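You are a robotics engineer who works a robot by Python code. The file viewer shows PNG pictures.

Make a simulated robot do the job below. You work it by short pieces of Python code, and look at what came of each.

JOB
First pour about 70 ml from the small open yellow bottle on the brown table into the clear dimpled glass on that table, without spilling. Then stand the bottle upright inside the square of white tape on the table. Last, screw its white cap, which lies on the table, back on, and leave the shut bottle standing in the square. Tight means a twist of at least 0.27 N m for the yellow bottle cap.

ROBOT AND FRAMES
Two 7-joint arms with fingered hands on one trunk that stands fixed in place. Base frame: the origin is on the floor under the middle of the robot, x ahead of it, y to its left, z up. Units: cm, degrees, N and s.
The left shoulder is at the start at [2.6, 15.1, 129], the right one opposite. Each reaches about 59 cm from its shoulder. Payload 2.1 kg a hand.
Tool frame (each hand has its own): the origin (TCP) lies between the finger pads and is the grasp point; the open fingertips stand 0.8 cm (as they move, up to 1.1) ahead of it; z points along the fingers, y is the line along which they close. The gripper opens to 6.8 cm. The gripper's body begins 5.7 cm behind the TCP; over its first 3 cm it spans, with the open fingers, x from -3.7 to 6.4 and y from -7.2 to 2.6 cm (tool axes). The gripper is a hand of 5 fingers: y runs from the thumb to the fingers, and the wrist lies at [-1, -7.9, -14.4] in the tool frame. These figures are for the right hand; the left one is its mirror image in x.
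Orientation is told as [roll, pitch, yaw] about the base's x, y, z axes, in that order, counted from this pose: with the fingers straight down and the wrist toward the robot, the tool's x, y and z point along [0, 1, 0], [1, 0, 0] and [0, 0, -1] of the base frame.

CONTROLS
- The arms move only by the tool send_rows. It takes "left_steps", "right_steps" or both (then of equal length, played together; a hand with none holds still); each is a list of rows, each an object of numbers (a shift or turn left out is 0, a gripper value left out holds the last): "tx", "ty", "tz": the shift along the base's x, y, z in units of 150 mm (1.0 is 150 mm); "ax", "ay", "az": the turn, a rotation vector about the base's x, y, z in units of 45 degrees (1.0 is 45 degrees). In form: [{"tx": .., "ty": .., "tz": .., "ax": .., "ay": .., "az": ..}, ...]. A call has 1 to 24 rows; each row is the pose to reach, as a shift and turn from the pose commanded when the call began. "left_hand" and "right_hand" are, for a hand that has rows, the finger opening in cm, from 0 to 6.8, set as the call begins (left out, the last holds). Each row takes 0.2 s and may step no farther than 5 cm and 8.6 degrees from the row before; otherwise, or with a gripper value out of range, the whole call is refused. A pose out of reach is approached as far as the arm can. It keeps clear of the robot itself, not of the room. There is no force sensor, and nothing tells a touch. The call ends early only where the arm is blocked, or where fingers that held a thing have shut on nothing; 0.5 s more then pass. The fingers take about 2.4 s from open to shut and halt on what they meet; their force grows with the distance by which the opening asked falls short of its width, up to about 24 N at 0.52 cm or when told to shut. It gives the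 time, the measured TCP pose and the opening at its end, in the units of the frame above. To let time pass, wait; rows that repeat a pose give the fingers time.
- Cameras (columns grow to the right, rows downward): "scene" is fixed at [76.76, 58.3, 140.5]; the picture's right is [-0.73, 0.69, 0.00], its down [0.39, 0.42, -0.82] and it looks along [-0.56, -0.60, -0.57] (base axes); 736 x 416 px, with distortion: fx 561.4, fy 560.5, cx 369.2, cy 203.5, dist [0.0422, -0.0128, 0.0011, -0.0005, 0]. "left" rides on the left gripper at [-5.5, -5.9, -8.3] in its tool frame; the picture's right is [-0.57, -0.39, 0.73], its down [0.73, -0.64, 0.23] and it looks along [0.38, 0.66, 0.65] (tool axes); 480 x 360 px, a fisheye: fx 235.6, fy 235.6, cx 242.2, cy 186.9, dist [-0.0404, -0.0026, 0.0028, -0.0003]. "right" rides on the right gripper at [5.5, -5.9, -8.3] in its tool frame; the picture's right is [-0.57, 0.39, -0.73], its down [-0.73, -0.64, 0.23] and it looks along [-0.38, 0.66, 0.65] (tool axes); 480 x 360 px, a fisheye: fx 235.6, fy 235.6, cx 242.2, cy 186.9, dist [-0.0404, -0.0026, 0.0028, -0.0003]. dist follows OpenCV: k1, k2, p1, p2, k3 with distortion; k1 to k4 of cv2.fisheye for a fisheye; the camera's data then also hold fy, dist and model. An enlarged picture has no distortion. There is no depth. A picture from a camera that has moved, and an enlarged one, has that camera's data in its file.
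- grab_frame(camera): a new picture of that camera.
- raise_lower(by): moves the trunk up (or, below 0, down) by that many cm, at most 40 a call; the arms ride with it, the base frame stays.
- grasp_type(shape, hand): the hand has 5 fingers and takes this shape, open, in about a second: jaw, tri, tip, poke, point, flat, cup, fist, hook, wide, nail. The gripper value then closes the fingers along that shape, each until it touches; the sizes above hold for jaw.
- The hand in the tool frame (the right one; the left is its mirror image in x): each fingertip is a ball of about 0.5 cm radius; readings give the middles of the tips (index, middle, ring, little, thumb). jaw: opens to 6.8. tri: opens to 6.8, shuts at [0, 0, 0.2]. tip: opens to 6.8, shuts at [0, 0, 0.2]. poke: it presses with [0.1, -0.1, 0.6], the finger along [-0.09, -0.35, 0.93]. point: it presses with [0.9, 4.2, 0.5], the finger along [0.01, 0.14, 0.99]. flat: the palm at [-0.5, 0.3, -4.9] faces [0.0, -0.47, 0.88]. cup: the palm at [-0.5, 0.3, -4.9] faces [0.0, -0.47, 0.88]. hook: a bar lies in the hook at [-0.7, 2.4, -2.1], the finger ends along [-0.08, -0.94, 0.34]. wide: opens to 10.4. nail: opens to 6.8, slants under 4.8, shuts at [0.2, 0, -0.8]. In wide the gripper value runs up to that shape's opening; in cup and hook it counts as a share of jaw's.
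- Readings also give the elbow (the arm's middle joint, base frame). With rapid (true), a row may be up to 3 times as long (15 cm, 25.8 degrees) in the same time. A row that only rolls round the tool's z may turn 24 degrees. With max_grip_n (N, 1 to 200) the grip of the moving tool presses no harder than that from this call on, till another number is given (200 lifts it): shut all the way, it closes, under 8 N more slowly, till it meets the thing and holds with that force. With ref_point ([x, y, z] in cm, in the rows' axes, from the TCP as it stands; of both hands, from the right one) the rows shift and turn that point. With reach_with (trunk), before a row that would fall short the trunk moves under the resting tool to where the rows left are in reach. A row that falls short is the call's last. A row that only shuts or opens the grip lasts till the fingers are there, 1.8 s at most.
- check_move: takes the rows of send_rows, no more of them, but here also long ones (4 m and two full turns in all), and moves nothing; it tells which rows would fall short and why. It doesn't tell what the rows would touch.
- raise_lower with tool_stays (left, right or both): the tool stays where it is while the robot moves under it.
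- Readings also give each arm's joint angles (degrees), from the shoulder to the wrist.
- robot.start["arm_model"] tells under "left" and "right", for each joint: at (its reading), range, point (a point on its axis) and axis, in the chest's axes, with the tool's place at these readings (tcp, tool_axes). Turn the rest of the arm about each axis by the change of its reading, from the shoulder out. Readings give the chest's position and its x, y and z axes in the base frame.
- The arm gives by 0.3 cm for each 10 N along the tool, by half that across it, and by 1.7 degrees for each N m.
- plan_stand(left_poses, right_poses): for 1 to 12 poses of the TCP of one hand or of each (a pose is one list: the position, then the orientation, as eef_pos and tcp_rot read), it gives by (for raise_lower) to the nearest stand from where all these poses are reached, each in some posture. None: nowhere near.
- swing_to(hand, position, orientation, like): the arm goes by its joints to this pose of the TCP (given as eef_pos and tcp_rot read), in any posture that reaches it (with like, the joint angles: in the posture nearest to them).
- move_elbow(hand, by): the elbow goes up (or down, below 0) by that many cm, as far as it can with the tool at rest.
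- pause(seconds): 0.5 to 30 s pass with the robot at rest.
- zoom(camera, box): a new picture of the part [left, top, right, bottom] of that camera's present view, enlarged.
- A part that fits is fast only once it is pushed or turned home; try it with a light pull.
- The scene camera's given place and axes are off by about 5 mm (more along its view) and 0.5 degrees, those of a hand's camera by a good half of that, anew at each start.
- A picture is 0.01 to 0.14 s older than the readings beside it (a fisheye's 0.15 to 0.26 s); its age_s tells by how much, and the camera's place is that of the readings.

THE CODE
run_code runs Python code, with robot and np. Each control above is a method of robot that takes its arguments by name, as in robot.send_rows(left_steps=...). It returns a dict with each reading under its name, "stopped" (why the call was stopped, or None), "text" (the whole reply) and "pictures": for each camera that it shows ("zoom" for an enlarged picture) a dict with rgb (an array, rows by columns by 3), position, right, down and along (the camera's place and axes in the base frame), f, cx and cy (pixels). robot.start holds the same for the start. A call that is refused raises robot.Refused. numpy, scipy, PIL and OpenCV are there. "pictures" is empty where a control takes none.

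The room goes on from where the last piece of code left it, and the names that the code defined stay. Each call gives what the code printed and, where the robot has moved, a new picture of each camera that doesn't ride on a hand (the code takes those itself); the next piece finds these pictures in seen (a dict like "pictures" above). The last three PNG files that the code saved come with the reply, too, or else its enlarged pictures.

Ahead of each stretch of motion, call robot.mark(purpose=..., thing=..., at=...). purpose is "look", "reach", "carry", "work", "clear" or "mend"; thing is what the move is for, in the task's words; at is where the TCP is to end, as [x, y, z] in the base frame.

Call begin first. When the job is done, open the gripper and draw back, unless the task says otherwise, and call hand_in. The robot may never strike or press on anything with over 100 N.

Request:
begin()

```text
The code runs in /workdir/runs/start0.
clock: 0.0
left_eef_pos: [25.38, -1.06, 106.08]
left_tcp_rot: [0.2, 0.1, 0.0]
left_gripper_width: 6.78
left_shape: jaw
left_fingertips: [[-0.35, 3.8, 0.19], [0.7, 3.92, 0.36], [1.79, 3.92, 0.03], [2.87, 3.82, -1.12], [-0.05, -3.89, 0.07]]
left_joint angles: [10.3, -1.6, -48.0, 129.1, -22.8, -108.9, 36.2]
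left_elbow: [7.83, 12.63, 107.34]
right_eef_pos: [19.8, -25.5, 103.66]
right_tcp_rot: [0.1, 0.1, 0.2]
right_gripper_width: 6.77
right_shape: jaw
right_fingertips: [[0.38, 3.84, 0.12], [-0.7, 3.93, 0.33], [-1.73, 3.91, -0.02], [-2.79, 3.72, -1.19], [0.06, -3.91, 0.14]]
right_joint angles: [-49.8, 41.0, 31.5, 143.4, 38.0, -61.1, 19.3]
right_elbow: [-8.42, -30.59, 117.48]
trunk travel left (down, up): [-52.9, 37.5]
chest position: [0.88, -0.2, 129.02]
chest axes: [[0.9996, 0.0, -0.0276], [0.0, 1.0, 0.0016], [0.0276, -0.0016, 0.9996]]
at 0 s; pictures: scene
```

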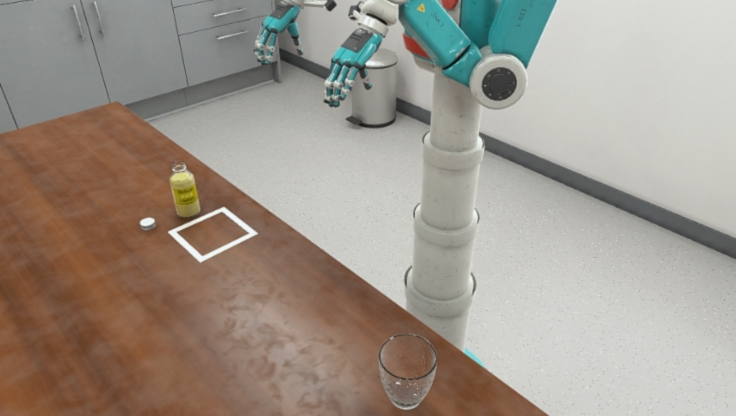

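```python
import pprint
s=robot.start
print({k:(v if k not in('pictures',) else list(v)) for k,v in s.items()})
p=s['pictures']['scene']
print({k:v for k,v in p.items() if k!='rgb'})
from PIL import Image
z1=robot.zoom(camera='scene',box=[130,150,270,270])
print(z1['text'])
print({k:(v if k!='rgb' else v.shape) for k,v in z1['pictures']['zoom'].items()})
z2=robot.zoom(camera='scene',box=[350,320,470,416])
```

```text
{'stopped': None, 'text': 'clock: 0.0\nleft_eef_pos: [25.38, -1.06, 106.08]\nleft_tcp_rot: [0.2, 0.1, 0.0]\nleft_gripper_width: 6.78\nleft_shape: jaw\nleft_fingertips: [[-0.35, 3.8, 0.19], [0.7, 3.92, 0.36], [1.79, 3.92, 0.03], [2.87, 3.82, -1.12], [-0.05, -3.89, 0.07]]\nleft_joint angles: [10.3, -1.6, -48.0, 129.1, -22.8, -108.9, 36.2]\nleft_elbow: [7.83, 12.63, 107.34]\nright_eef_pos: [19.8, -25.5, 103.66]\nright_tcp_rot: [0.1, 0.1, 0.2]\nright_gripper_width: 6.77\nright_shape: jaw\nright_fingertips: [[0.38, 3.84, 0.12], [-0.7, 3.93, 0.33], [-1.73, 3.91, -0.02], [-2.79, 3.72, -1.19], [0.06, -3.91, 0.14]]\nright_joint angles: [-49.8, 41.0, 31.5, 143.4, 38.0, -61.1, 19.3]\nright_elbow: [-8.42, -30.59, 117.48]\ntrunk travel left (down, up): [-52.9, 37.5]\nchest position: [0.88, -0.2, 129.02]\nchest axes: [[0.9996, 0.0, -0.0276], [0.0, 1.0, 0.0016], [0.0276, -0.0016, 0.9996]]', 'clock': 0.0, 'left_eef_pos': [25.38, -1.06, 106.08], 'left_tcp_rot': [0.2, 0.1, 0.0], 'left_gripper_width': 6.78, 'left_shape': 'jaw', 'left_fingertips': [[-0.35, 3.8, 0.19], [0.7, 3.92, 0.36], [1.79, 3.92, 0.03], [2.87, 3.82, -1.12], [-0.05, -3.89, 0.07]], 'left_joint angles': [10.3, -1.6, -48.0, 129.1, -22.8, -108.9, 36.2], 'left_elbow': [7.83, 12.63, 107.34], 'right_eef_pos': [19.8, -25.5, 103.66], 'right_tcp_rot': [0.1, 0.1, 0.2], 'right_gripper_width': 6.77, 'right_shape': 'jaw',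 'right_fingertips': [[0.38, 3.84, 0.12], [-0.7, 3.93, 0.33], [-1.73, 3.91, -0.02], [-2.79, 3.72, -1.19], [0.06, -3.91, 0.14]], 'right_joint angles': [-49.8, 41.0, 31.5, 143.4, 38.0, -61.1, 19.3], 'right_elbow': [-8.42, -30.59, 117.48], 'trunk travel left (down, up)': [-52.9, 37.5], 'chest position': [0.88, -0.2, 129.02], 'chest axes': [[0.9996, 0.0, -0.0276], [0.0, 1.0, 0.0016], [0.0276, -0.0016, 0.9996]], 'pictures': ['scene', 'right', 'left'], 'arm_model': {'left': {'at': [10.32, -1.6, -47.96, 129.14, -22.84, -108.95, 36.2], 'range': [[-66.0, 170.0], [-23.0, 147.0], [-147.0, 147.0], [2.0, 144.0], [-164.0, 164.0], [-115.0, 115.0], [-172.0, 172.0]], 'point': [[1.81, 9.38, 0.0], [1.81, 15.29, -0.01], [2.99, 15.1, -6.45], [7.41, 12.77, -21.12], [11.36, 7.93, -18.1], [16.76, 0.29, -8.08], [20.19, 0.28, -12.38]], 'axis': [[0.0, -1.0, 0.0016], [0.9835, 0.0002, 0.1807], [-0.1806, 0.0295, 0.9831], [-0.7339, -0.6695, -0.1147], [-0.3938, 0.557, -0.7312], [-0.4616, -0.8077, -0.3668], [-0.624, 0.0017, 0.7815]], 'slides': [False, False, False, False, False, False, False], 'tcp': [25.08, -0.73, -22.23], 'tool_axes': [[0.0, 1.0, -0.0022], [0.9996, 0.0, 0.028], [0.028, -0.0022, -0.9996]]}, 'right': {'at': [-49.78, 40.96, 31.55, 143.41, 38.02, -61.1, 19.27], 'range': [[-66.0, 170.0], [-23.0, 147.0], [-147.0, 147.0], [2.0, 144.0], [-164.0, 164.0], [-115.0, 115.0], [-172.0, 172.0]], 'point': [[1.81, -8.96, 0.03], [1.81, -14.88, 0.04], [-1.97, -19.18, -3.15], [-8.71, -30.21, -11.69], [-1.82, -30.13, -12.41], [11.16, -26.15, -10.54], [14.6, -26.16, -14.84]], 'axis': [[0.0, -1.0, 0.0016], [-0.6469, 0.0013, 0.7626], [-0.5759, -0.6562, -0.4875], [0.0875, -0.6424, 0.7614], [0.9469, 0.2909, 0.1367], [0.2595, -0.9428, 0.2094], [0.6238, -0.0019, -0.7816]], 'slides': [False, False, False, False, False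, False, False], 'tcp': [19.48, -25.19, -24.7], 'tool_axes': [[-0.0016, 1.0, -0.0037], [0.9996, 0.0017, 0.0278], [0.0278, -0.0037, -0.9996]]}}}
{'position': array([ 76.76,  58.3 , 140.5 ]), 'right': array([-0.7271,  0.6866,  0.    ]), 'down': array([ 0.3926,  0.4158, -0.8204]), 'along': array([-0.5632, -0.5965, -0.5718]), 'f': 561.4, 'cx': 369.2, 'cy': 203.5, 'fy': 560.5, 'dist': array([ 0.0422, -0.0128,  0.0011, -0.0005,  0.    ]), 'model': 'radial', 'age_s': 0.067}
3.47 times; it has an f, cx and cy of its own
{'position': array([ 76.76,  58.3 , 140.5 ]), 'right': array([-0.7271,  0.6866,  0.    ]), 'down': array([ 0.3926,  0.4158, -0.8204]), 'along': array([-0.5632, -0.5965, -0.5718]), 'f': 1946.5, 'cx': 950.9, 'cy': 185.5, 'age_s': 0.067, 'rgb': (416, 736, 3)}
at 0 s; pictures: 002_zoom.png, 003_zoom.png
```

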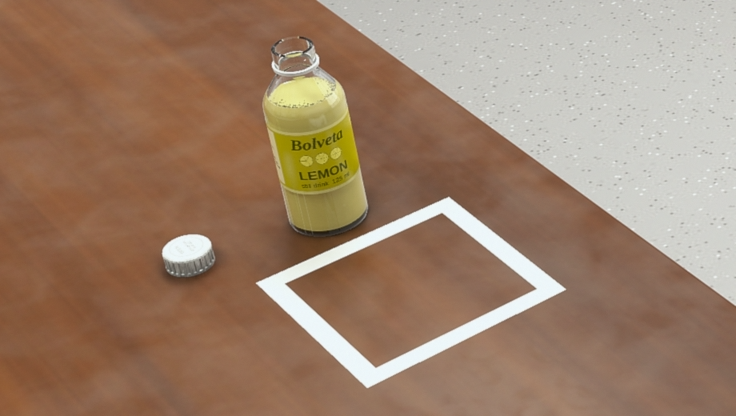

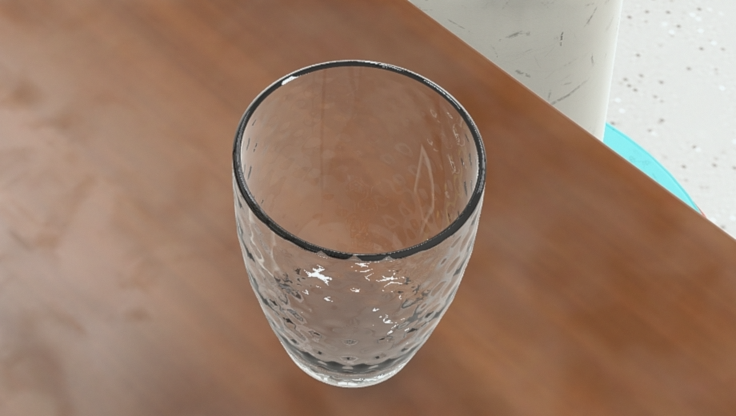

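```python
def save(p,name,scale=1):
    im=Image.fromarray(p['rgb'])
    if scale!=1: im=im.resize((int(im.width*scale),int(im.height*scale)),Image.LANCZOS)
    im.save(name)
L0=robot.grab_frame(camera='left')['pictures']['left']
R0=robot.grab_frame(camera='right')['pictures']['right']
save(L0,'L0.png',2);save(R0,'R0.png',2)
for q in (L0,R0): print({k:v for k,v in q.items() if k!='rgb'})
zb=robot.zoom(camera='scene',box=[150,155,220,225])['pictures']['zoom']
save(zb,'zb.png',2)
print({k:v for k,v in zb.items() if k!='rgb'})
```

```text
{'position': array([ 19.49,  -6.63, 114.4 ]), 'right': array([-0.3884, -0.5654, -0.7276]), 'down': array([-0.6399,  0.7337, -0.2285]), 'along': array([ 0.6631,  0.3769, -0.6467]), 'f': 235.6, 'cx': 242.2, 'cy': 186.9, 'fy': 235.6, 'dist': array([-0.0404, -0.0026,  0.0028, -0.0003]), 'model': 'fisheye', 'age_s': 0.212}
{'position': array([ 13.73, -20.03, 111.93]), 'right': array([ 0.3881, -0.5654,  0.7279]), 'down': array([-0.6395, -0.7339, -0.2291]), 'along': array([ 0.6637, -0.3765, -0.6464]), 'f': 235.6, 'cx': 242.2, 'cy': 186.9, 'fy': 235.6, 'dist': array([-0.0404, -0.0026,  0.0028, -0.0003]), 'model': 'fisheye', 'age_s': 0.228}
{'position': array([ 76.76,  58.3 , 140.5 ]), 'right': array([-0.7271,  0.6866,  0.    ]), 'down': array([ 0.3926,  0.4158, -0.8204]), 'along': array([-0.5632, -0.5965, -0.5718]), 'f': 3342.0, 'cx': 1458.5, 'cy': 288.5, 'age_s': 0.067}
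at 0 s; pictures: L0.png, R0.png, zb.png
```

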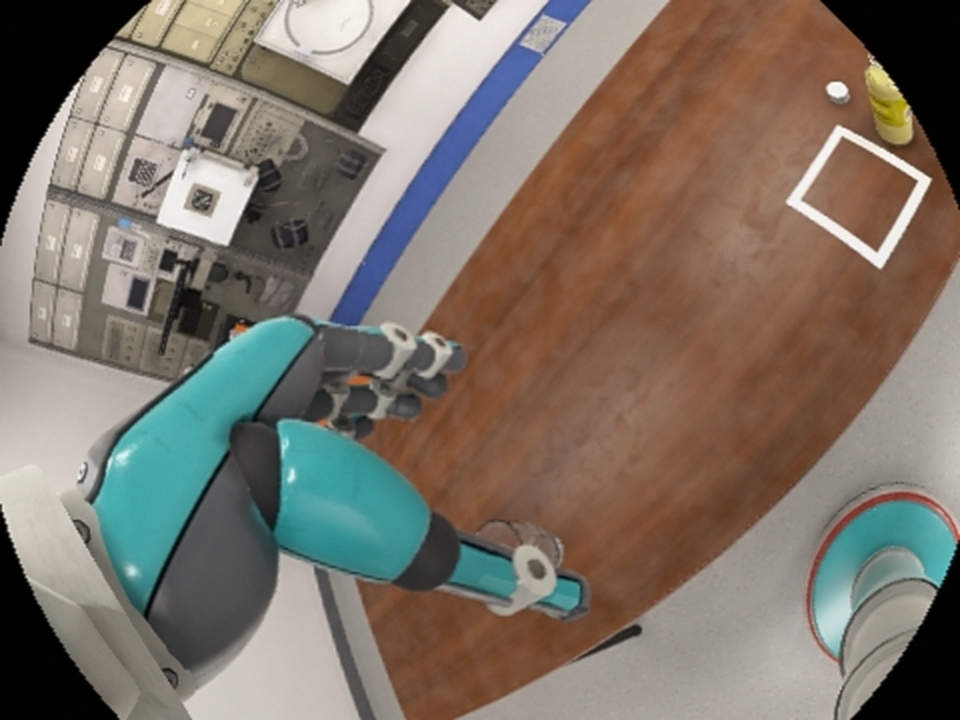

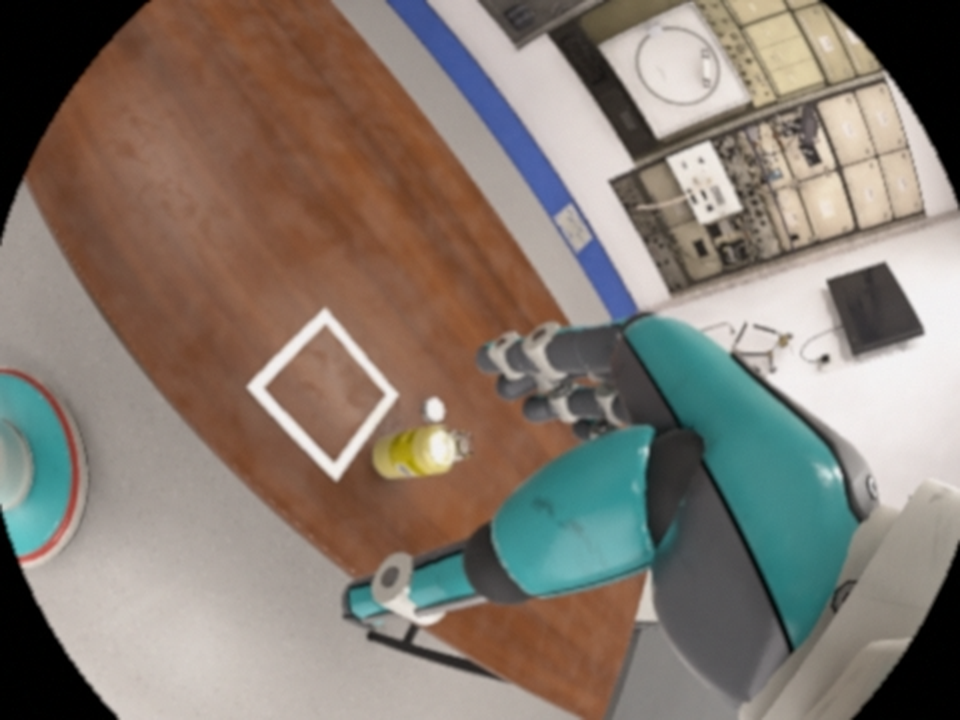

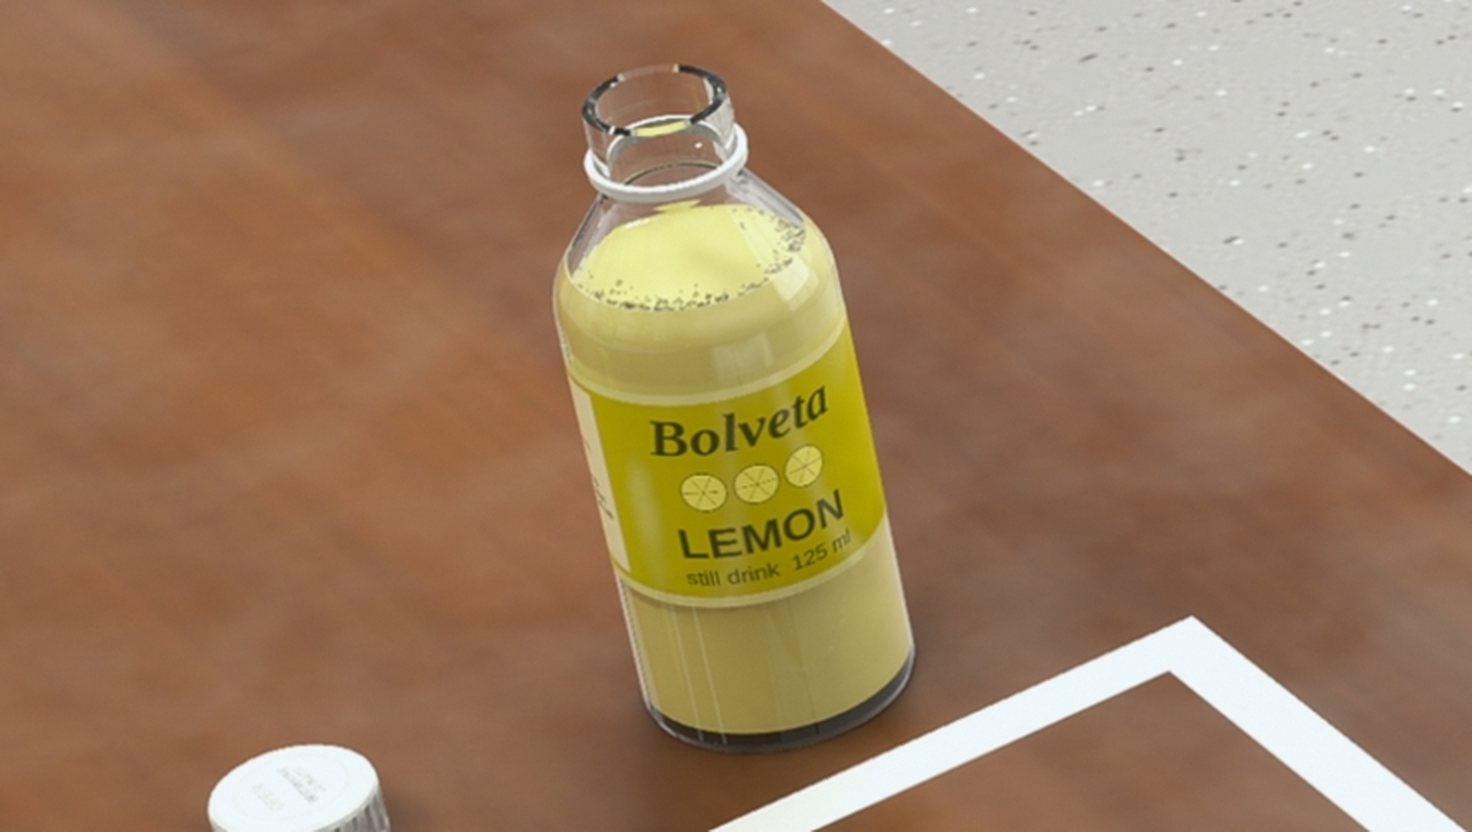

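```python
import cv2
from scipy.spatial.transform import Rotation as Rot
from scipy.optimize import least_squares
np.set_printoptions(precision=2,suppress=True,linewidth=150)
def camR(p): return np.array([p['right'],p['down'],p['along']]).T
def ray(p,u,v):
    K=np.array([[p['f'],0,p['cx']],[0,p.get('fy',p['f']),p['cy']],[0,0,1]],float)
    pt=np.array([[[u,v]]],float)
    if p.get('model')=='fisheye': x=cv2.fisheye.undistortPoints(pt,K,np.array(p['dist'],float))[0,0]
    elif 'dist' in p: x=cv2.undistortPoints(pt,K,np.array(p['dist'],float))[0,0]
    else: x=[(u-p['cx'])/p['f'],(v-p['cy'])/p['f']]
    d=camR(p)@np.array([x[0],x[1],1.]); return np.array(p['position'],float),d/np.linalg.norm(d)
def proj(p,P):
    P=np.atleast_2d(np.array(P,float)); X=(P-p['position'])@camR(p)
    K=np.array([[p['f'],0,p['cx']],[0,p.get('fy',p['f']),p['cy']],[0,0,1]],float)
    if p.get('model')=='fisheye': return cv2.fisheye.projectPoints(X[None],np.zeros(3),np.zeros(3),K,np.array(p['dist'],float))[0][0]
    d=np.array(p['dist'],float) if 'dist' in p else np.zeros(5)
    return cv2.projectPoints(X,np.zeros(3),np.zeros(3),K,d)[0][:,0]
def tri(rays):
    A=np.zeros((3,3));b=np.zeros(3)
    for o,d in rays:
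        M=np.eye(3)-np.outer(d,d);A+=M;b+=M@o
    P=np.linalg.solve(A,b)
    return P,[round(float(np.linalg.norm(np.cross(P-o,d))),2) for o,d in rays]
def onz(p,u,v,z):
    o,d=ray(p,u,v); return o+d*(z-o[2])/d[2]
Z1=z1['pictures']['zoom'];Z2=z2['pictures']['zoom']
zR=robot.zoom(camera='right',box=[115,145,245,250])['pictures']['zoom']
zL=robot.zoom(camera='left',box=[380,20,480,140])['pictures']['zoom']
zL2=robot.zoom(camera='left',box=[215,245,305,320])['pictures']['zoom']
save(zR,'zR.png',2);save(zL,'zL.png',2);save(zL2,'zL2.png',2)
for q in (zR,zL,zL2): print({k:v for k,v in q.items() if k!='rgb'},q['rgb'].shape)
```

```text
{'position': array([ 13.73, -20.03, 111.93]), 'right': array([ 0.39, -0.57,  0.73]), 'down': array([-0.64, -0.73, -0.23]), 'along': array([ 0.66, -0.38, -0.65]), 'f': 748.8, 'cx': 470.7, 'cy': 199.2, 'age_s': 0.228} (480, 480, 3)
{'position': array([ 19.49,  -6.63, 114.4 ]), 'right': array([-0.39, -0.57, -0.73]), 'down': array([-0.64,  0.73, -0.23]), 'along': array([ 0.66,  0.38, -0.65]), 'f': 251.2, 'cx': -59.0, 'cy': 538.6, 'age_s': 0.212} (480, 480, 3)
{'position': array([ 19.49,  -6.63, 114.4 ]), 'right': array([-0.39, -0.57, -0.73]), 'down': array([-0.64,  0.73, -0.23]), 'along': array([ 0.66,  0.38, -0.65]), 'f': 1073.0, 'cx': 142.1, 'cy': -253.8, 'age_s': 0.212} (480, 480, 3)
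at 0 s; pictures: zR.png, zL.png, zL2.png
```

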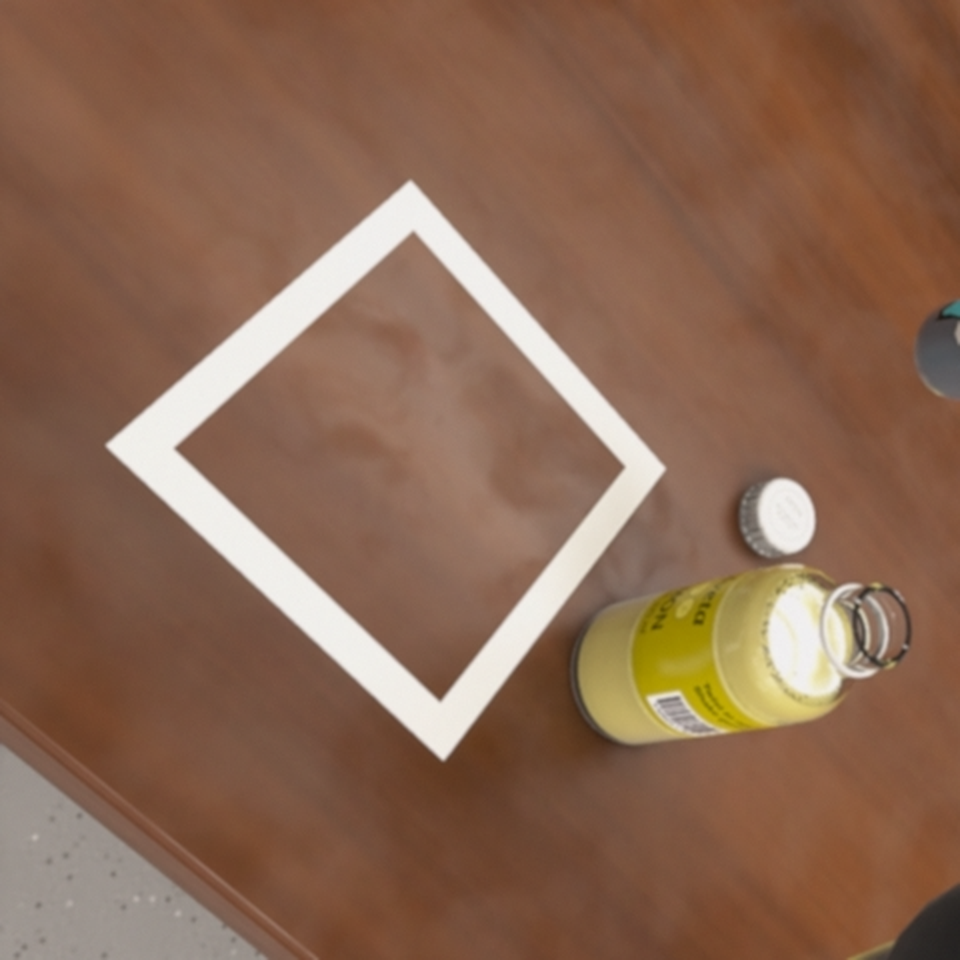

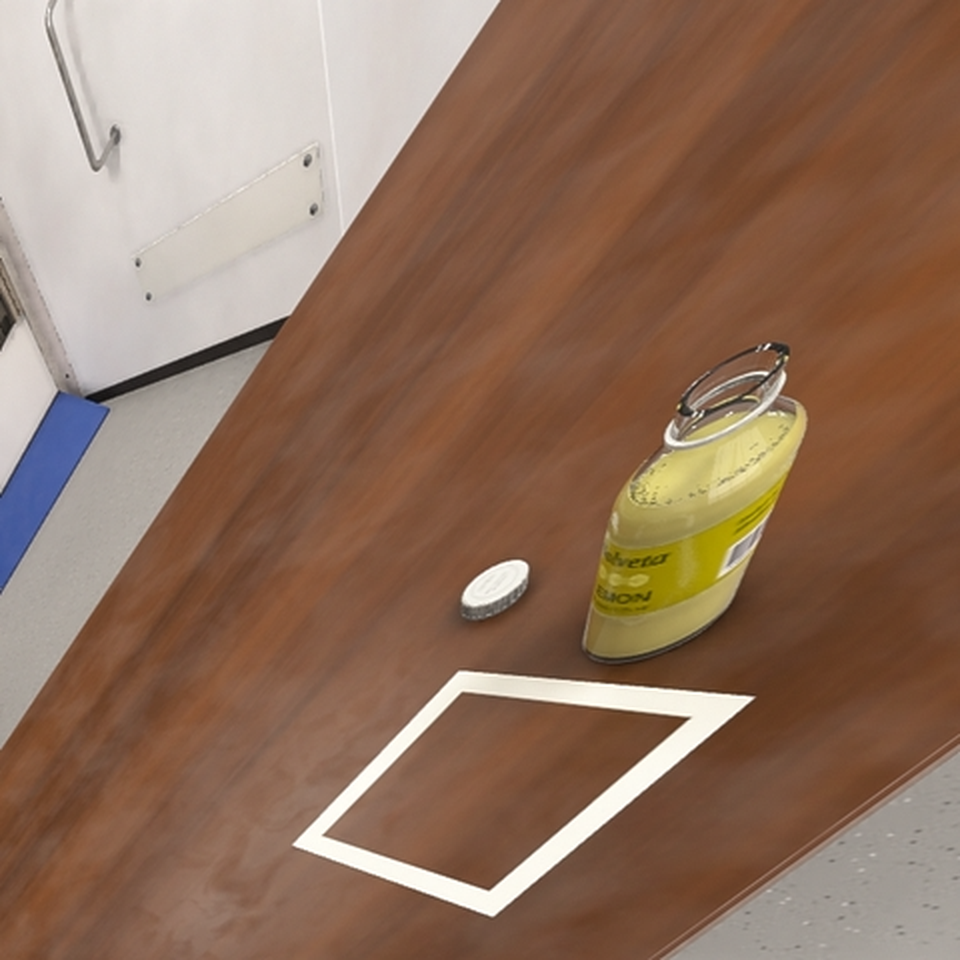

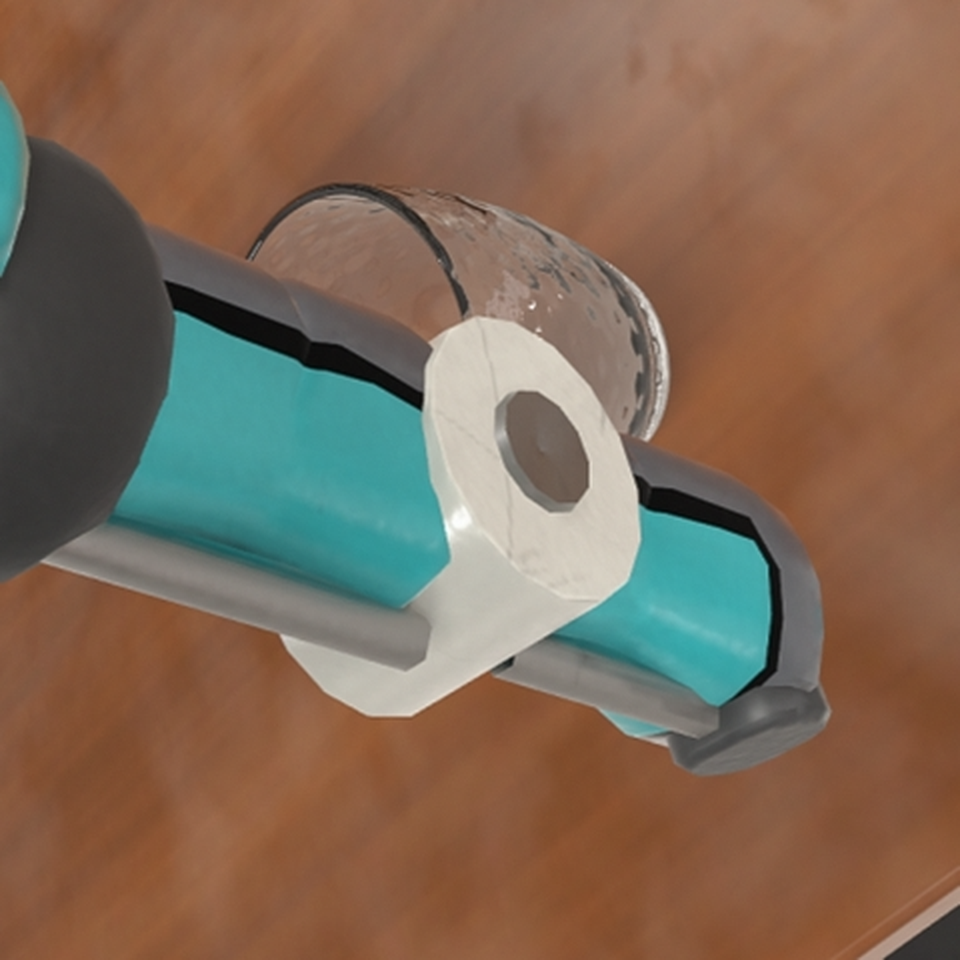

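```python
def h(u,v,s=2): return ((u+.5)/s-.5,(v+.5)/s-.5)
S=dict(A=(449,197),B=(566,290),C=(367,387),D=(257,284),cap=(187,247),mouth=(292.5,46.5))
Rr=dict(A=(443,762),B=(106,445),C=(410,180),D=(666,468),cap=(786,516),mouth=(883,626))
Ll=dict(A=(755,697),B=(493,916),C=(293,845),D=(459,671),cap=(496,584),mouth=(734,380))
for k in S:
    r=[ray(Z1,*S[k]),ray(zR,*h(*Rr[k])),ray(zL,*h(*Ll[k]))]
    print(k,tri(r),tri(r[:2]),tri(r[1:]),tri(r[::2]))
```

```text
A (array([ 31.09, -36.34,  69.79]), [0.15, 0.41, 0.54]) (array([ 30.8 , -36.51,  69.55]), [0.06, 0.06]) (array([ 31.68, -37.19,  68.26]), [0.41, 0.41]) (array([ 31.35, -35.84,  70.34]), [0.23, 0.23])
B (array([ 31.14, -23.3 ,  69.77]), [0.14, 0.38, 0.49]) (array([ 30.86, -23.41,  69.57]), [0.06, 0.06]) (array([ 31.6 , -23.6 ,  68.58]), [0.39, 0.39]) (array([ 31.37, -23.  ,  70.21]), [0.23, 0.23])
C (array([ 44.12, -23.28,  69.91]), [0.08, 0.43, 0.47]) (array([ 43.88, -23.44,  69.68]), [0.13, 0.13]) (array([ 45.06, -23.6 ,  68.46]), [0.39, 0.39]) (array([ 44.28, -22.99,  70.36]), [0.14, 0.14])
D (array([ 44.15, -36.27,  69.86]), [0.14, 0.42, 0.53]) (array([ 43.9 , -36.46,  69.59]), [0.05, 0.05]) (array([ 45.31, -37.21,  68.16]), [0.39, 0.39]) (array([ 44.3 , -35.8 ,  70.37]), [0.21, 0.21])
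cap (array([ 45.99, -40.8 ,  71.01]), [0.08, 0.45, 0.5]) (array([ 45.76, -41.02,  70.74]), [0.13, 0.13]) (array([ 47.23, -41.92,  69.26]), [0.39, 0.39]) (array([ 46.13, -40.32,  71.52]), [0.13, 0.13])
mouth (array([ 37.48, -39.7 ,  81.96]), [0.13, 0.39, 0.49]) (array([ 37.23, -39.88,  81.75]), [0.05, 0.05]) (array([ 38.43, -40.82,  80.65]), [0.34, 0.34]) (array([ 37.65, -39.15,  82.42]), [0.17, 0.17])
at 0 s; pictures: none, as the robot has not moved
```

```python
# bundle adjustment with priors
def adj(p,dp,dr):
    q=dict(p); Rm=Rot.from_rotvec(np.radians(dr)).as_matrix()
    q['position']=np.array(p['position'])+dp
    for k in('right','down','along'): q[k]=Rm@np.array(p[k])
    return q
keys=list(S)
def res(x):
    cs=[adj(Z1,x[0:3],x[3:6]),adj(zR,x[6:9],x[9:12]),adj(zL,x[12:15],x[15:18])]
    zt=x[18]; P=[np.r_[x[19+2*i:21+2*i],zt] for i in range(4)]+[x[27:30],x[30:33]]
    r=[]
    for c,D,s_ in zip(cs,(S,Rr,Ll),(1,2,2)):
        r+=list(((proj(c,P)-np.array([h(*D[k],s_) for k in keys]))/0.7).ravel())
    r+=list(x[0:3]/0.4)+list(x[3:6]/0.3)+list(x[6:9]/0.2)+list(x[9:12]/0.2)+list(x[12:15]/0.2)+list(x[15:18]/0.2)
    return np.array(r)
x0=np.r_[np.zeros(18),69.8,31.1,-36.3,31.1,-23.3,44.1,-23.3,44.1,-36.3,46,-40.8,71,37.5,-39.7,82]
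sol=least_squares(res,x0); x=sol.x
cov=np.linalg.inv(sol.jac.T@sol.jac)
print(x[:18].reshape(6,3),x[18],x[19:27].reshape(4,2),x[27:].reshape(2,3),sol.cost,np.sqrt(np.diag(cov))[18:])
BA0=x.copy()
sc=lambda p: adj(p,BA0[0:3],BA0[3:6])
zt=x[18]
P0=s['pictures']['scene']
print('edge',onz(sc(P0),116,101,zt),onz(sc(P0),548,415,zt),onz(sc(P0),0,134,zt))
zg=robot.zoom(camera='scene',box=[365,328,450,414])['pictures']['zoom']
zc=robot.zoom(camera='scene',box=[120,195,180,255])['pictures']['zoom']
save(zg,'zg.png',2);save(zc,'zc.png',2)
```

```text
[[ 0.12  0.07 -0.17]
 [-0.06  0.23  0.17]
 [ 0.23  0.02  0.1 ]
 [-0.05 -0.21  0.02]
 [-0.26 -0.04 -0.06]
 [-0.03  0.2  -0.13]] 69.9175564869985 [[ 31.09 -36.38]
 [ 31.12 -23.35]
 [ 44.12 -23.38]
 [ 44.14 -36.34]] [[ 46.02 -40.91  71.03]
 [ 37.51 -39.81  81.99]] 7.529656175349093 [0.28 0.18 0.25 0.17 0.2  0.2  0.21 0.21 0.25 0.21 0.27 0.29 0.19 0.25 0.24]
edge [  25.28 -105.67   69.92] [24.69 40.07 69.92] [  55.96 -105.43   69.92]
at 0 s; pictures: zg.png, zc.png
```

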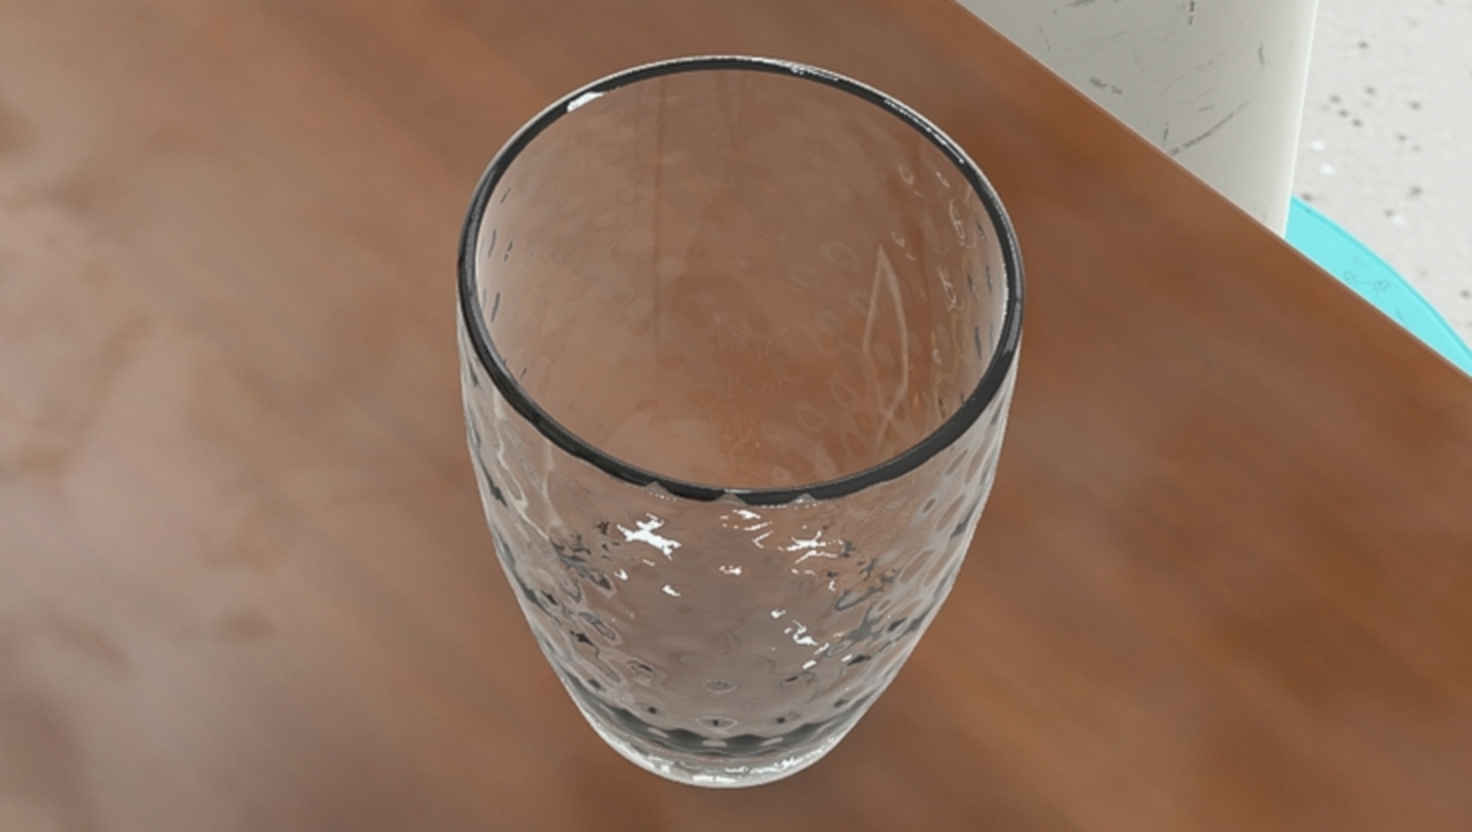

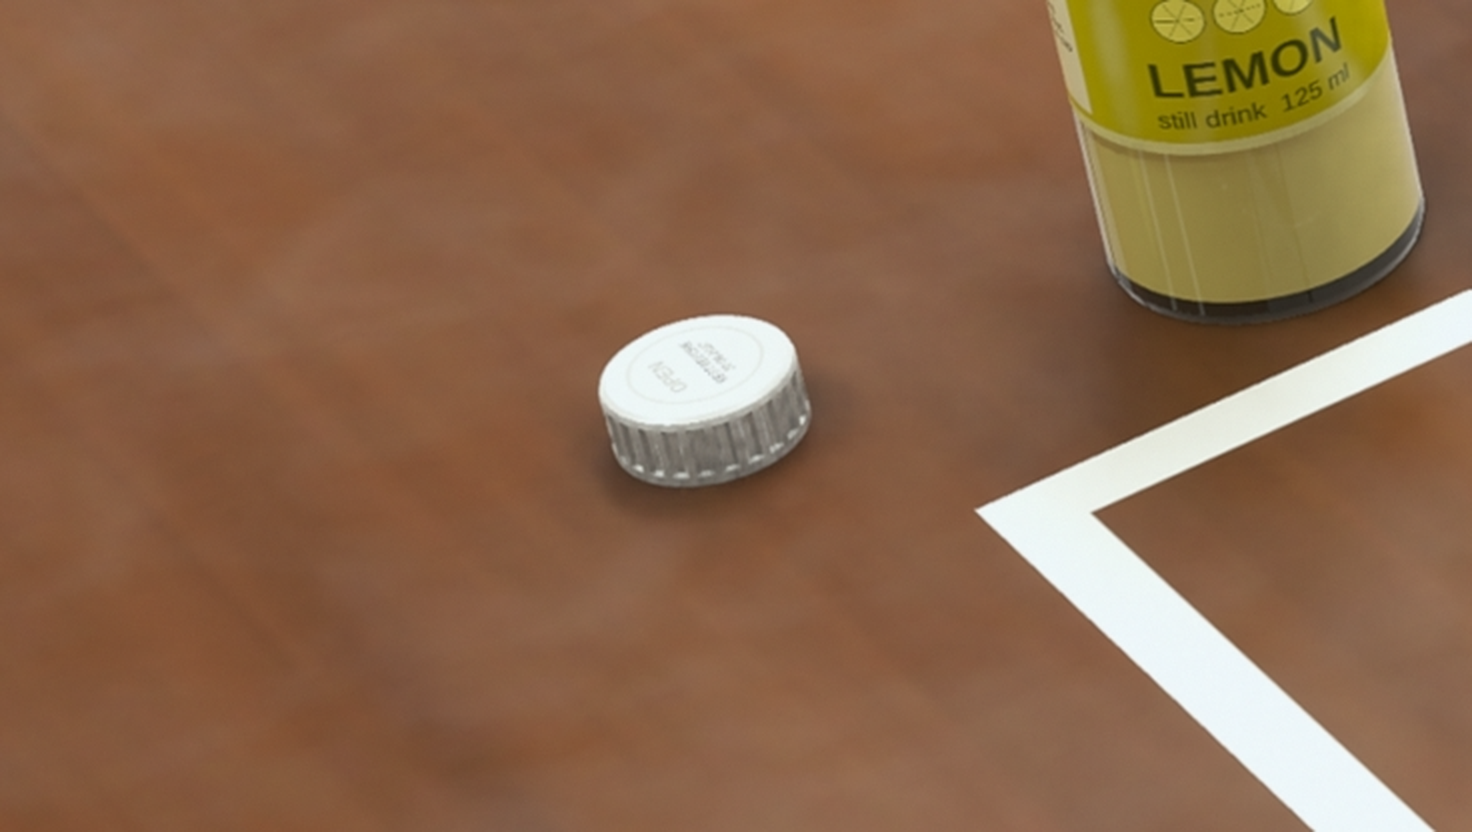

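```python
def circ_res(p,pts,c,r,z,s_=2):
    return [np.linalg.norm(onz(p,*h(u,v,s_),z)[:2]-c)-r for u,v in pts]
def fitcirc(p,pts,z,s_=2):
    P=np.array([onz(p,*h(u,v,s_),z)[:2] for u,v in pts])
    f=least_squares(lambda x:np.linalg.norm(P-x[:2],axis=1)-x[2],np.r_[P.mean(0),2])
    return f.x,np.abs(f.fun).max()
def sil(p,u,v,c,s_=2):
    o,d=ray(p,*h(u,v,s_)); t=((c-o[:2])@d[:2])/(d[:2]@d[:2]); P=o+t*d
    return np.linalg.norm(P[:2]-c),P[2]
lc=lambda p: adj(p,BA0[12:15],BA0[15:18])
rc=lambda p: adj(p,BA0[6:9],BA0[9:12])
rim=[(457,265),(720,55),(1025,295),(760,505),(540,432),(540,112),(920,108),(950,445)]
base=[(720,788),(640,770),(800,772),(600,738),(838,742)]
rimL=[(247,258),(280,210),(340,182),(400,198),(445,250),(470,312)]
def f(x):
    return circ_res(sc(zg),rim,x[:2],x[2],x[3])+circ_res(sc(zg),base,x[:2],x[4],zt+0.1)
g=least_squares(f,[35,22,4,80,2.5]);print('glass',g.x,g.fun)
print(circ_res(lc(zL2),rimL,g.x[:2],g.x[2],g.x[3]))
G=g.x
for uv in [(462,390),(480,500),(510,585),(545,655),(575,705),(1015,380),(990,490),(950,590),(910,655),(870,705)]:
    r_,z_=sil(sc(zg),*uv,G[:2]);print(uv,round(r_,2),round(z_-zt,2))
# bottle
mouth=[(582,112),(600,82),(665,64),(710,71),(728,92),(705,122),(640,138),(600,131)]
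bb=[(650,712),(690,742),(760,753),(830,737),(885,705),(912,670)]
def f(x):
    return circ_res(sc(zb),mouth,x[:2],x[2],x[3])+circ_res(sc(zb),bb,x[:2],x[4],zt+0.05)
b=least_squares(f,[37.5,-39.8,1.2,82,2.4]);print('bottle',b.x,b.fun)
B=b.x
for uv in [(553,300),(570,385),(615,575),(643,690),(835,255),(850,320),(888,515),(915,645),(600,197),(748,170),(570,245),(812,215)]:
    r_,z_=sil(sc(zb),*uv,B[:2]);print(uv,round(r_,2),round(z_-zt,2))
liq=[(572,280),(600,301),(660,311),(730,300),(785,272),(807,238),(770,212),(720,205)]
l=least_squares(lambda x:circ_res(sc(zb),liq,B[:2],x[0],x[1]),[2,79]);print('liq',l.x-[0,zt],l.fun)
lb=[(650,700),(690,726),(755,735),(830,719),(880,690),(908,650)]
l=least_squares(lambda x:circ_res(sc(zb),lb,B[:2],x[0],x[1]),[2,70]);print('liq bottom',l.x-[0,zt],l.fun)
ring=[(584,165),(600,189),(650,203),(700,193),(735,172),(748,145)]
l=least_squares(lambda x:circ_res(sc(zb),ring,B[:2],x[0],x[1]),[2,80]);print('ring',l.x-[0,zt],l.fun)
ct=[(598,390),(620,348),(670,322),(725,314),(775,325),(797,355),(770,397),(720,420),(665,428),(620,418)]
cb=[(615,458),(640,480),(690,487),(750,475),(795,448),(812,415)]
def f(x):
    return circ_res(sc(zc),ct,x[:2],x[2],x[3])+circ_res(sc(zc),cb,x[:2],x[4],zt)
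c=least_squares(f,[46,-41,1.5,71,1.5]);print('cap',c.x,c.fun)
```

```text
glass [37.3  24.22  4.04 78.79  2.27] [-0.02 -0.02 -0.03 -0.01  0.02 -0.02  0.06  0.02 -0.03  0.03 -0.    0.01 -0.01]
[np.float64(-0.07393150226713274), np.float64(-0.01766337527983186), np.float64(0.01484079924737891), np.float64(0.05656544108252337), np.float64(-0.001055392768693153), np.float64(-0.05120281897678991)]
(462, 390) 3.92 6.13
(480, 500) 3.62 3.64
(510, 585) 3.15 1.66
(545, 655) 2.59 -0.01
(575, 705) 2.11 -1.21
(1015, 380) 3.99 7.39
(990, 490) 3.8 4.91
(950, 590) 3.37 2.49
(910, 655) 2.87 0.81
(870, 705) 2.35 -0.53
bottle [ 37.58 -39.77   1.23  82.03   2.33] [-0.04  0.03  0.02 -0.02 -0.01  0.05  0.01 -0.03  0.02 -0.02  0.05 -0.01 -0.04  0.  ]
(553, 300) 2.33 8.65
(570, 385) 2.38 6.92
(615, 575) 2.38 2.9
(643, 690) 2.36 0.38
(835, 255) 2.39 8.51
(850, 320) 2.42 7.16
(888, 515) 2.38 3.02
(915, 645) 2.38 0.16
(600, 197) 1.21 10.46
(748, 170) 1.26 10.46
(570, 245) 1.86 9.65
(812, 215) 2.15 9.37
liq [1.83 8.97] [ 0.12 -0.01 -0.09 -0.06  0.03  0.16 -0.03 -0.11]
liq bottom [2.3  0.41] [ 0.02 -0.02  0.02  0.01 -0.02 -0.  ]
ring [ 1.35 10.92] [ 0.04 -0.06  0.05  0.01 -0.04 -0.01]
cap [ 46.09 -40.92   1.43  71.03   1.42] [-0.02  0.02  0.03 -0.   -0.03 -0.01  0.03  0.01  0.   -0.02  0.01 -0.   -0.01  0.01  0.01 -0.01]
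at 0 s; pictures: none, as the robot has not moved
```

```python
AM=s['arm_model']
R_0=np.array([[0,1,0],[1,0,0],[0,0,-1]],float).T
def rpy2R(r): return Rot.from_euler('xyz',r,degrees=True).as_matrix()@R_0
def R2rpy(R): return Rot.from_matrix(R@R_0.T).as_euler('xyz',degrees=True)
def Rv(ax,deg): 
    ax=np.array(ax,float); return Rot.from_rotvec(ax/np.linalg.norm(ax)*np.radians(deg)).as_matrix()
def pose(p,R): return [float(v) for v in np.r_[p,R2rpy(R)]]
def side(hand,az,pitch=0):
    z=np.array([np.cos(np.radians(az)),np.sin(np.radians(az)),0]); xx=np.array([0,0,1.])*(1 if hand=='right' else -1)
    R=np.array([xx,np.cross(z,xx),z]).T
    return Rv(np.cross([0,0,1],z),pitch)@R
def ps(l=None,r=None):
    kw={}
    if l: kw['left_poses']=l
    if r: kw['right_poses']=r
    try: return robot.plan_stand(**kw)['text']
    except robot.Refused as e: return 'REF '+str(e)
print(ps(r=[pose([37.5,-39.8,76],side('right',0))]))
print(ps(r=[[46.1,-40.9,70.7,0,0,-30]]))
print(ps(r=[[46.1,-40.9,70.7,0,0,30]]))
print(ps(r=[[46.1,-40.9,70.7,0,0,90]]))
for xx in (30,40,45,50,55,60,65,70,75,80): print(xx,ps(r=[[xx,-15,70.7,0,0,0]]))
print(ps(l=[pose([37.5,-29.8,75],side('left',-90))]))
```

```text
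by: -30.0
by: -50.0
by: None
by: None
30 by: -20.0
40 by: -30.0
45 by: -40.0
50 by: -50.0
55 by: -50.0
60 by: None
65 by: None
70 by: None
75 by: None
80 by: None
by: -50.0
at 0 s; pictures: scene
```

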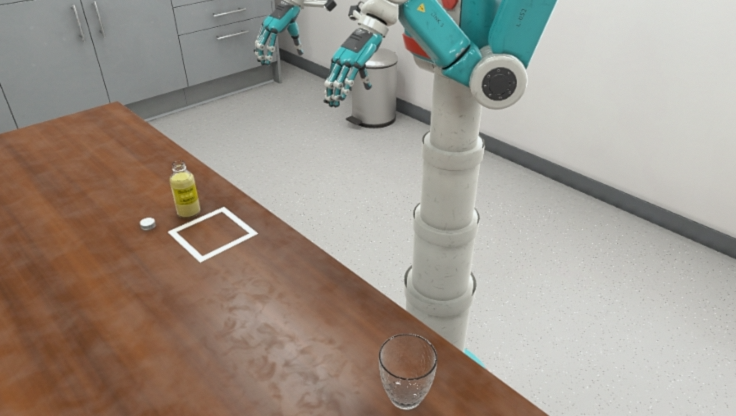

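```python
def fk_all(hand,q):
    m=AM[hand]; R=np.eye(3); t=np.zeros(3); pts=[];axs=[]
    for i in range(7):
        p=np.array(m['point'][i]);a=np.array(m['axis'][i]);a=a/np.linalg.norm(a)
        pts.append(R@p+t);axs.append(R@a)
        th=np.radians(q[i]-m['at'][i]);K=np.array([[0,-a[2],a[1]],[a[2],0,-a[0]],[-a[1],a[0],0]])
        Ri=np.eye(3)+np.sin(th)*K+(1-np.cos(th))*K@K
        t=R@(p-Ri@p)+t;R=R@Ri
    return R@np.array(m['tcp'])+t,R@np.array(m['tool_axes']).T,np.array(pts),np.array(axs)
for hd in('left','right'):
    p_,R_,pts,axs=fk_all(hd,[0,0,0,2,0,0,0]);print(hd,p_,R_,pts,axs, 'wrist in tool',R_.T@(pts[5]-p_),R_.T@axs[6])
def byof(p):
    t=ps(r=[p]); t=t.split(':')[1].split()[0]
    return None if t.startswith('None') else float(t)
for z in (115,105,95,85,78,70.7,62,55):
    out=[]
    for xx in np.arange(44,64,1.0): out.append(byof([float(xx),-14,z,0,0,0]))
    print(z,out)
```

```text
left [  0.84  14.21 -58.42] [[-0.    0.82 -0.57]
 [ 1.   -0.   -0.  ]
 [-0.   -0.57 -0.82]] [[  1.81   9.38   0.  ]
 [  1.81  15.29  -0.01]
 [  1.82  15.28  -6.56]
 [  4.37  15.26 -21.85]
 [  2.08  15.25 -28.39]
 [  2.57  15.23 -42.09]
 [  2.77  15.21 -47.59]] [[ 0.   -1.    0.  ]
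 [ 1.   -0.    0.  ]
 [-0.    0.    1.  ]
 [-0.   -1.    0.  ]
 [-0.04  0.    1.  ]
 [-0.   -1.    0.  ]
 [-0.04  0.    1.  ]] wrist in tool [  0.99  -7.92 -14.38] [-0.  -0.6 -0.8]
right [  0.84 -13.97 -58.36] [[ 0.    0.82 -0.57]
 [ 1.   -0.   -0.  ]
 [-0.   -0.57 -0.82]] [[  1.81  -8.96   0.03]
 [  1.81 -14.88   0.04]
 [  1.81 -14.89  -6.51]
 [  4.37 -14.91 -21.79]
 [  2.08 -14.92 -28.33]
 [  2.58 -14.95 -42.03]
 [  2.78 -14.96 -47.53]] [[ 0.   -1.    0.  ]
 [-1.    0.   -0.  ]
 [ 0.   -0.   -1.  ]
 [-0.   -1.    0.  ]
 [ 0.04 -0.   -1.  ]
 [-0.   -1.    0.  ]
 [ 0.04 -0.   -1.  ]] wrist in tool [ -1.    -7.92 -14.38] [-0.   0.6  0.8]
115 [0.0, 0.0, 0.0, 0.0, 0.0, 0.0, 0.0, None, None, None, None, None, None, None, None, None, None, None, None, None]
105 [-10.0, -10.0, -10.0, -10.0, -10.0, -10.0, -10.0, -10.0, None, None, None, None, None, None, None, None, None, None, None, None]
95 [-20.0, -20.0, -20.0, -20.0, -20.0, -20.0, -20.0, -20.0, -20.0, None, None, None, None, None, None, None, None, None, None, None]
85 [-20.0, -30.0, -30.0, -30.0, -30.0, -30.0, -30.0, -30.0, -30.0, -30.0, None, None, None, None, None, None, None, None, None, None]
78 [-30.0, -30.0, -30.0, -40.0, -40.0, -40.0, -40.0, -40.0, -40.0, -40.0, -40.0, None, None, None, None, None, None, None, None, None]
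70.7 [-30.0, -40.0, -40.0, -40.0, -40.0, -50.0, -50.0, -50.0, -50.0, -50.0, -50.0, -50.0, -50.0, None, None, None, None, None, None, None]
62 [-40.0, -40.0, -40.0, -50.0, -50.0, -50.0, -50.0, -50.0, -50.0, -50.0, -50.0, -50.0, -50.0, None, None, None, None, None, None, None]
55 [-50.0, -50.0, -50.0, -50.0, -50.0, -50.0, -50.0, -50.0, -50.0, -50.0, -50.0, -50.0, None, None, None, None, None, None, None, None]
at 0 s; pictures: scene
```

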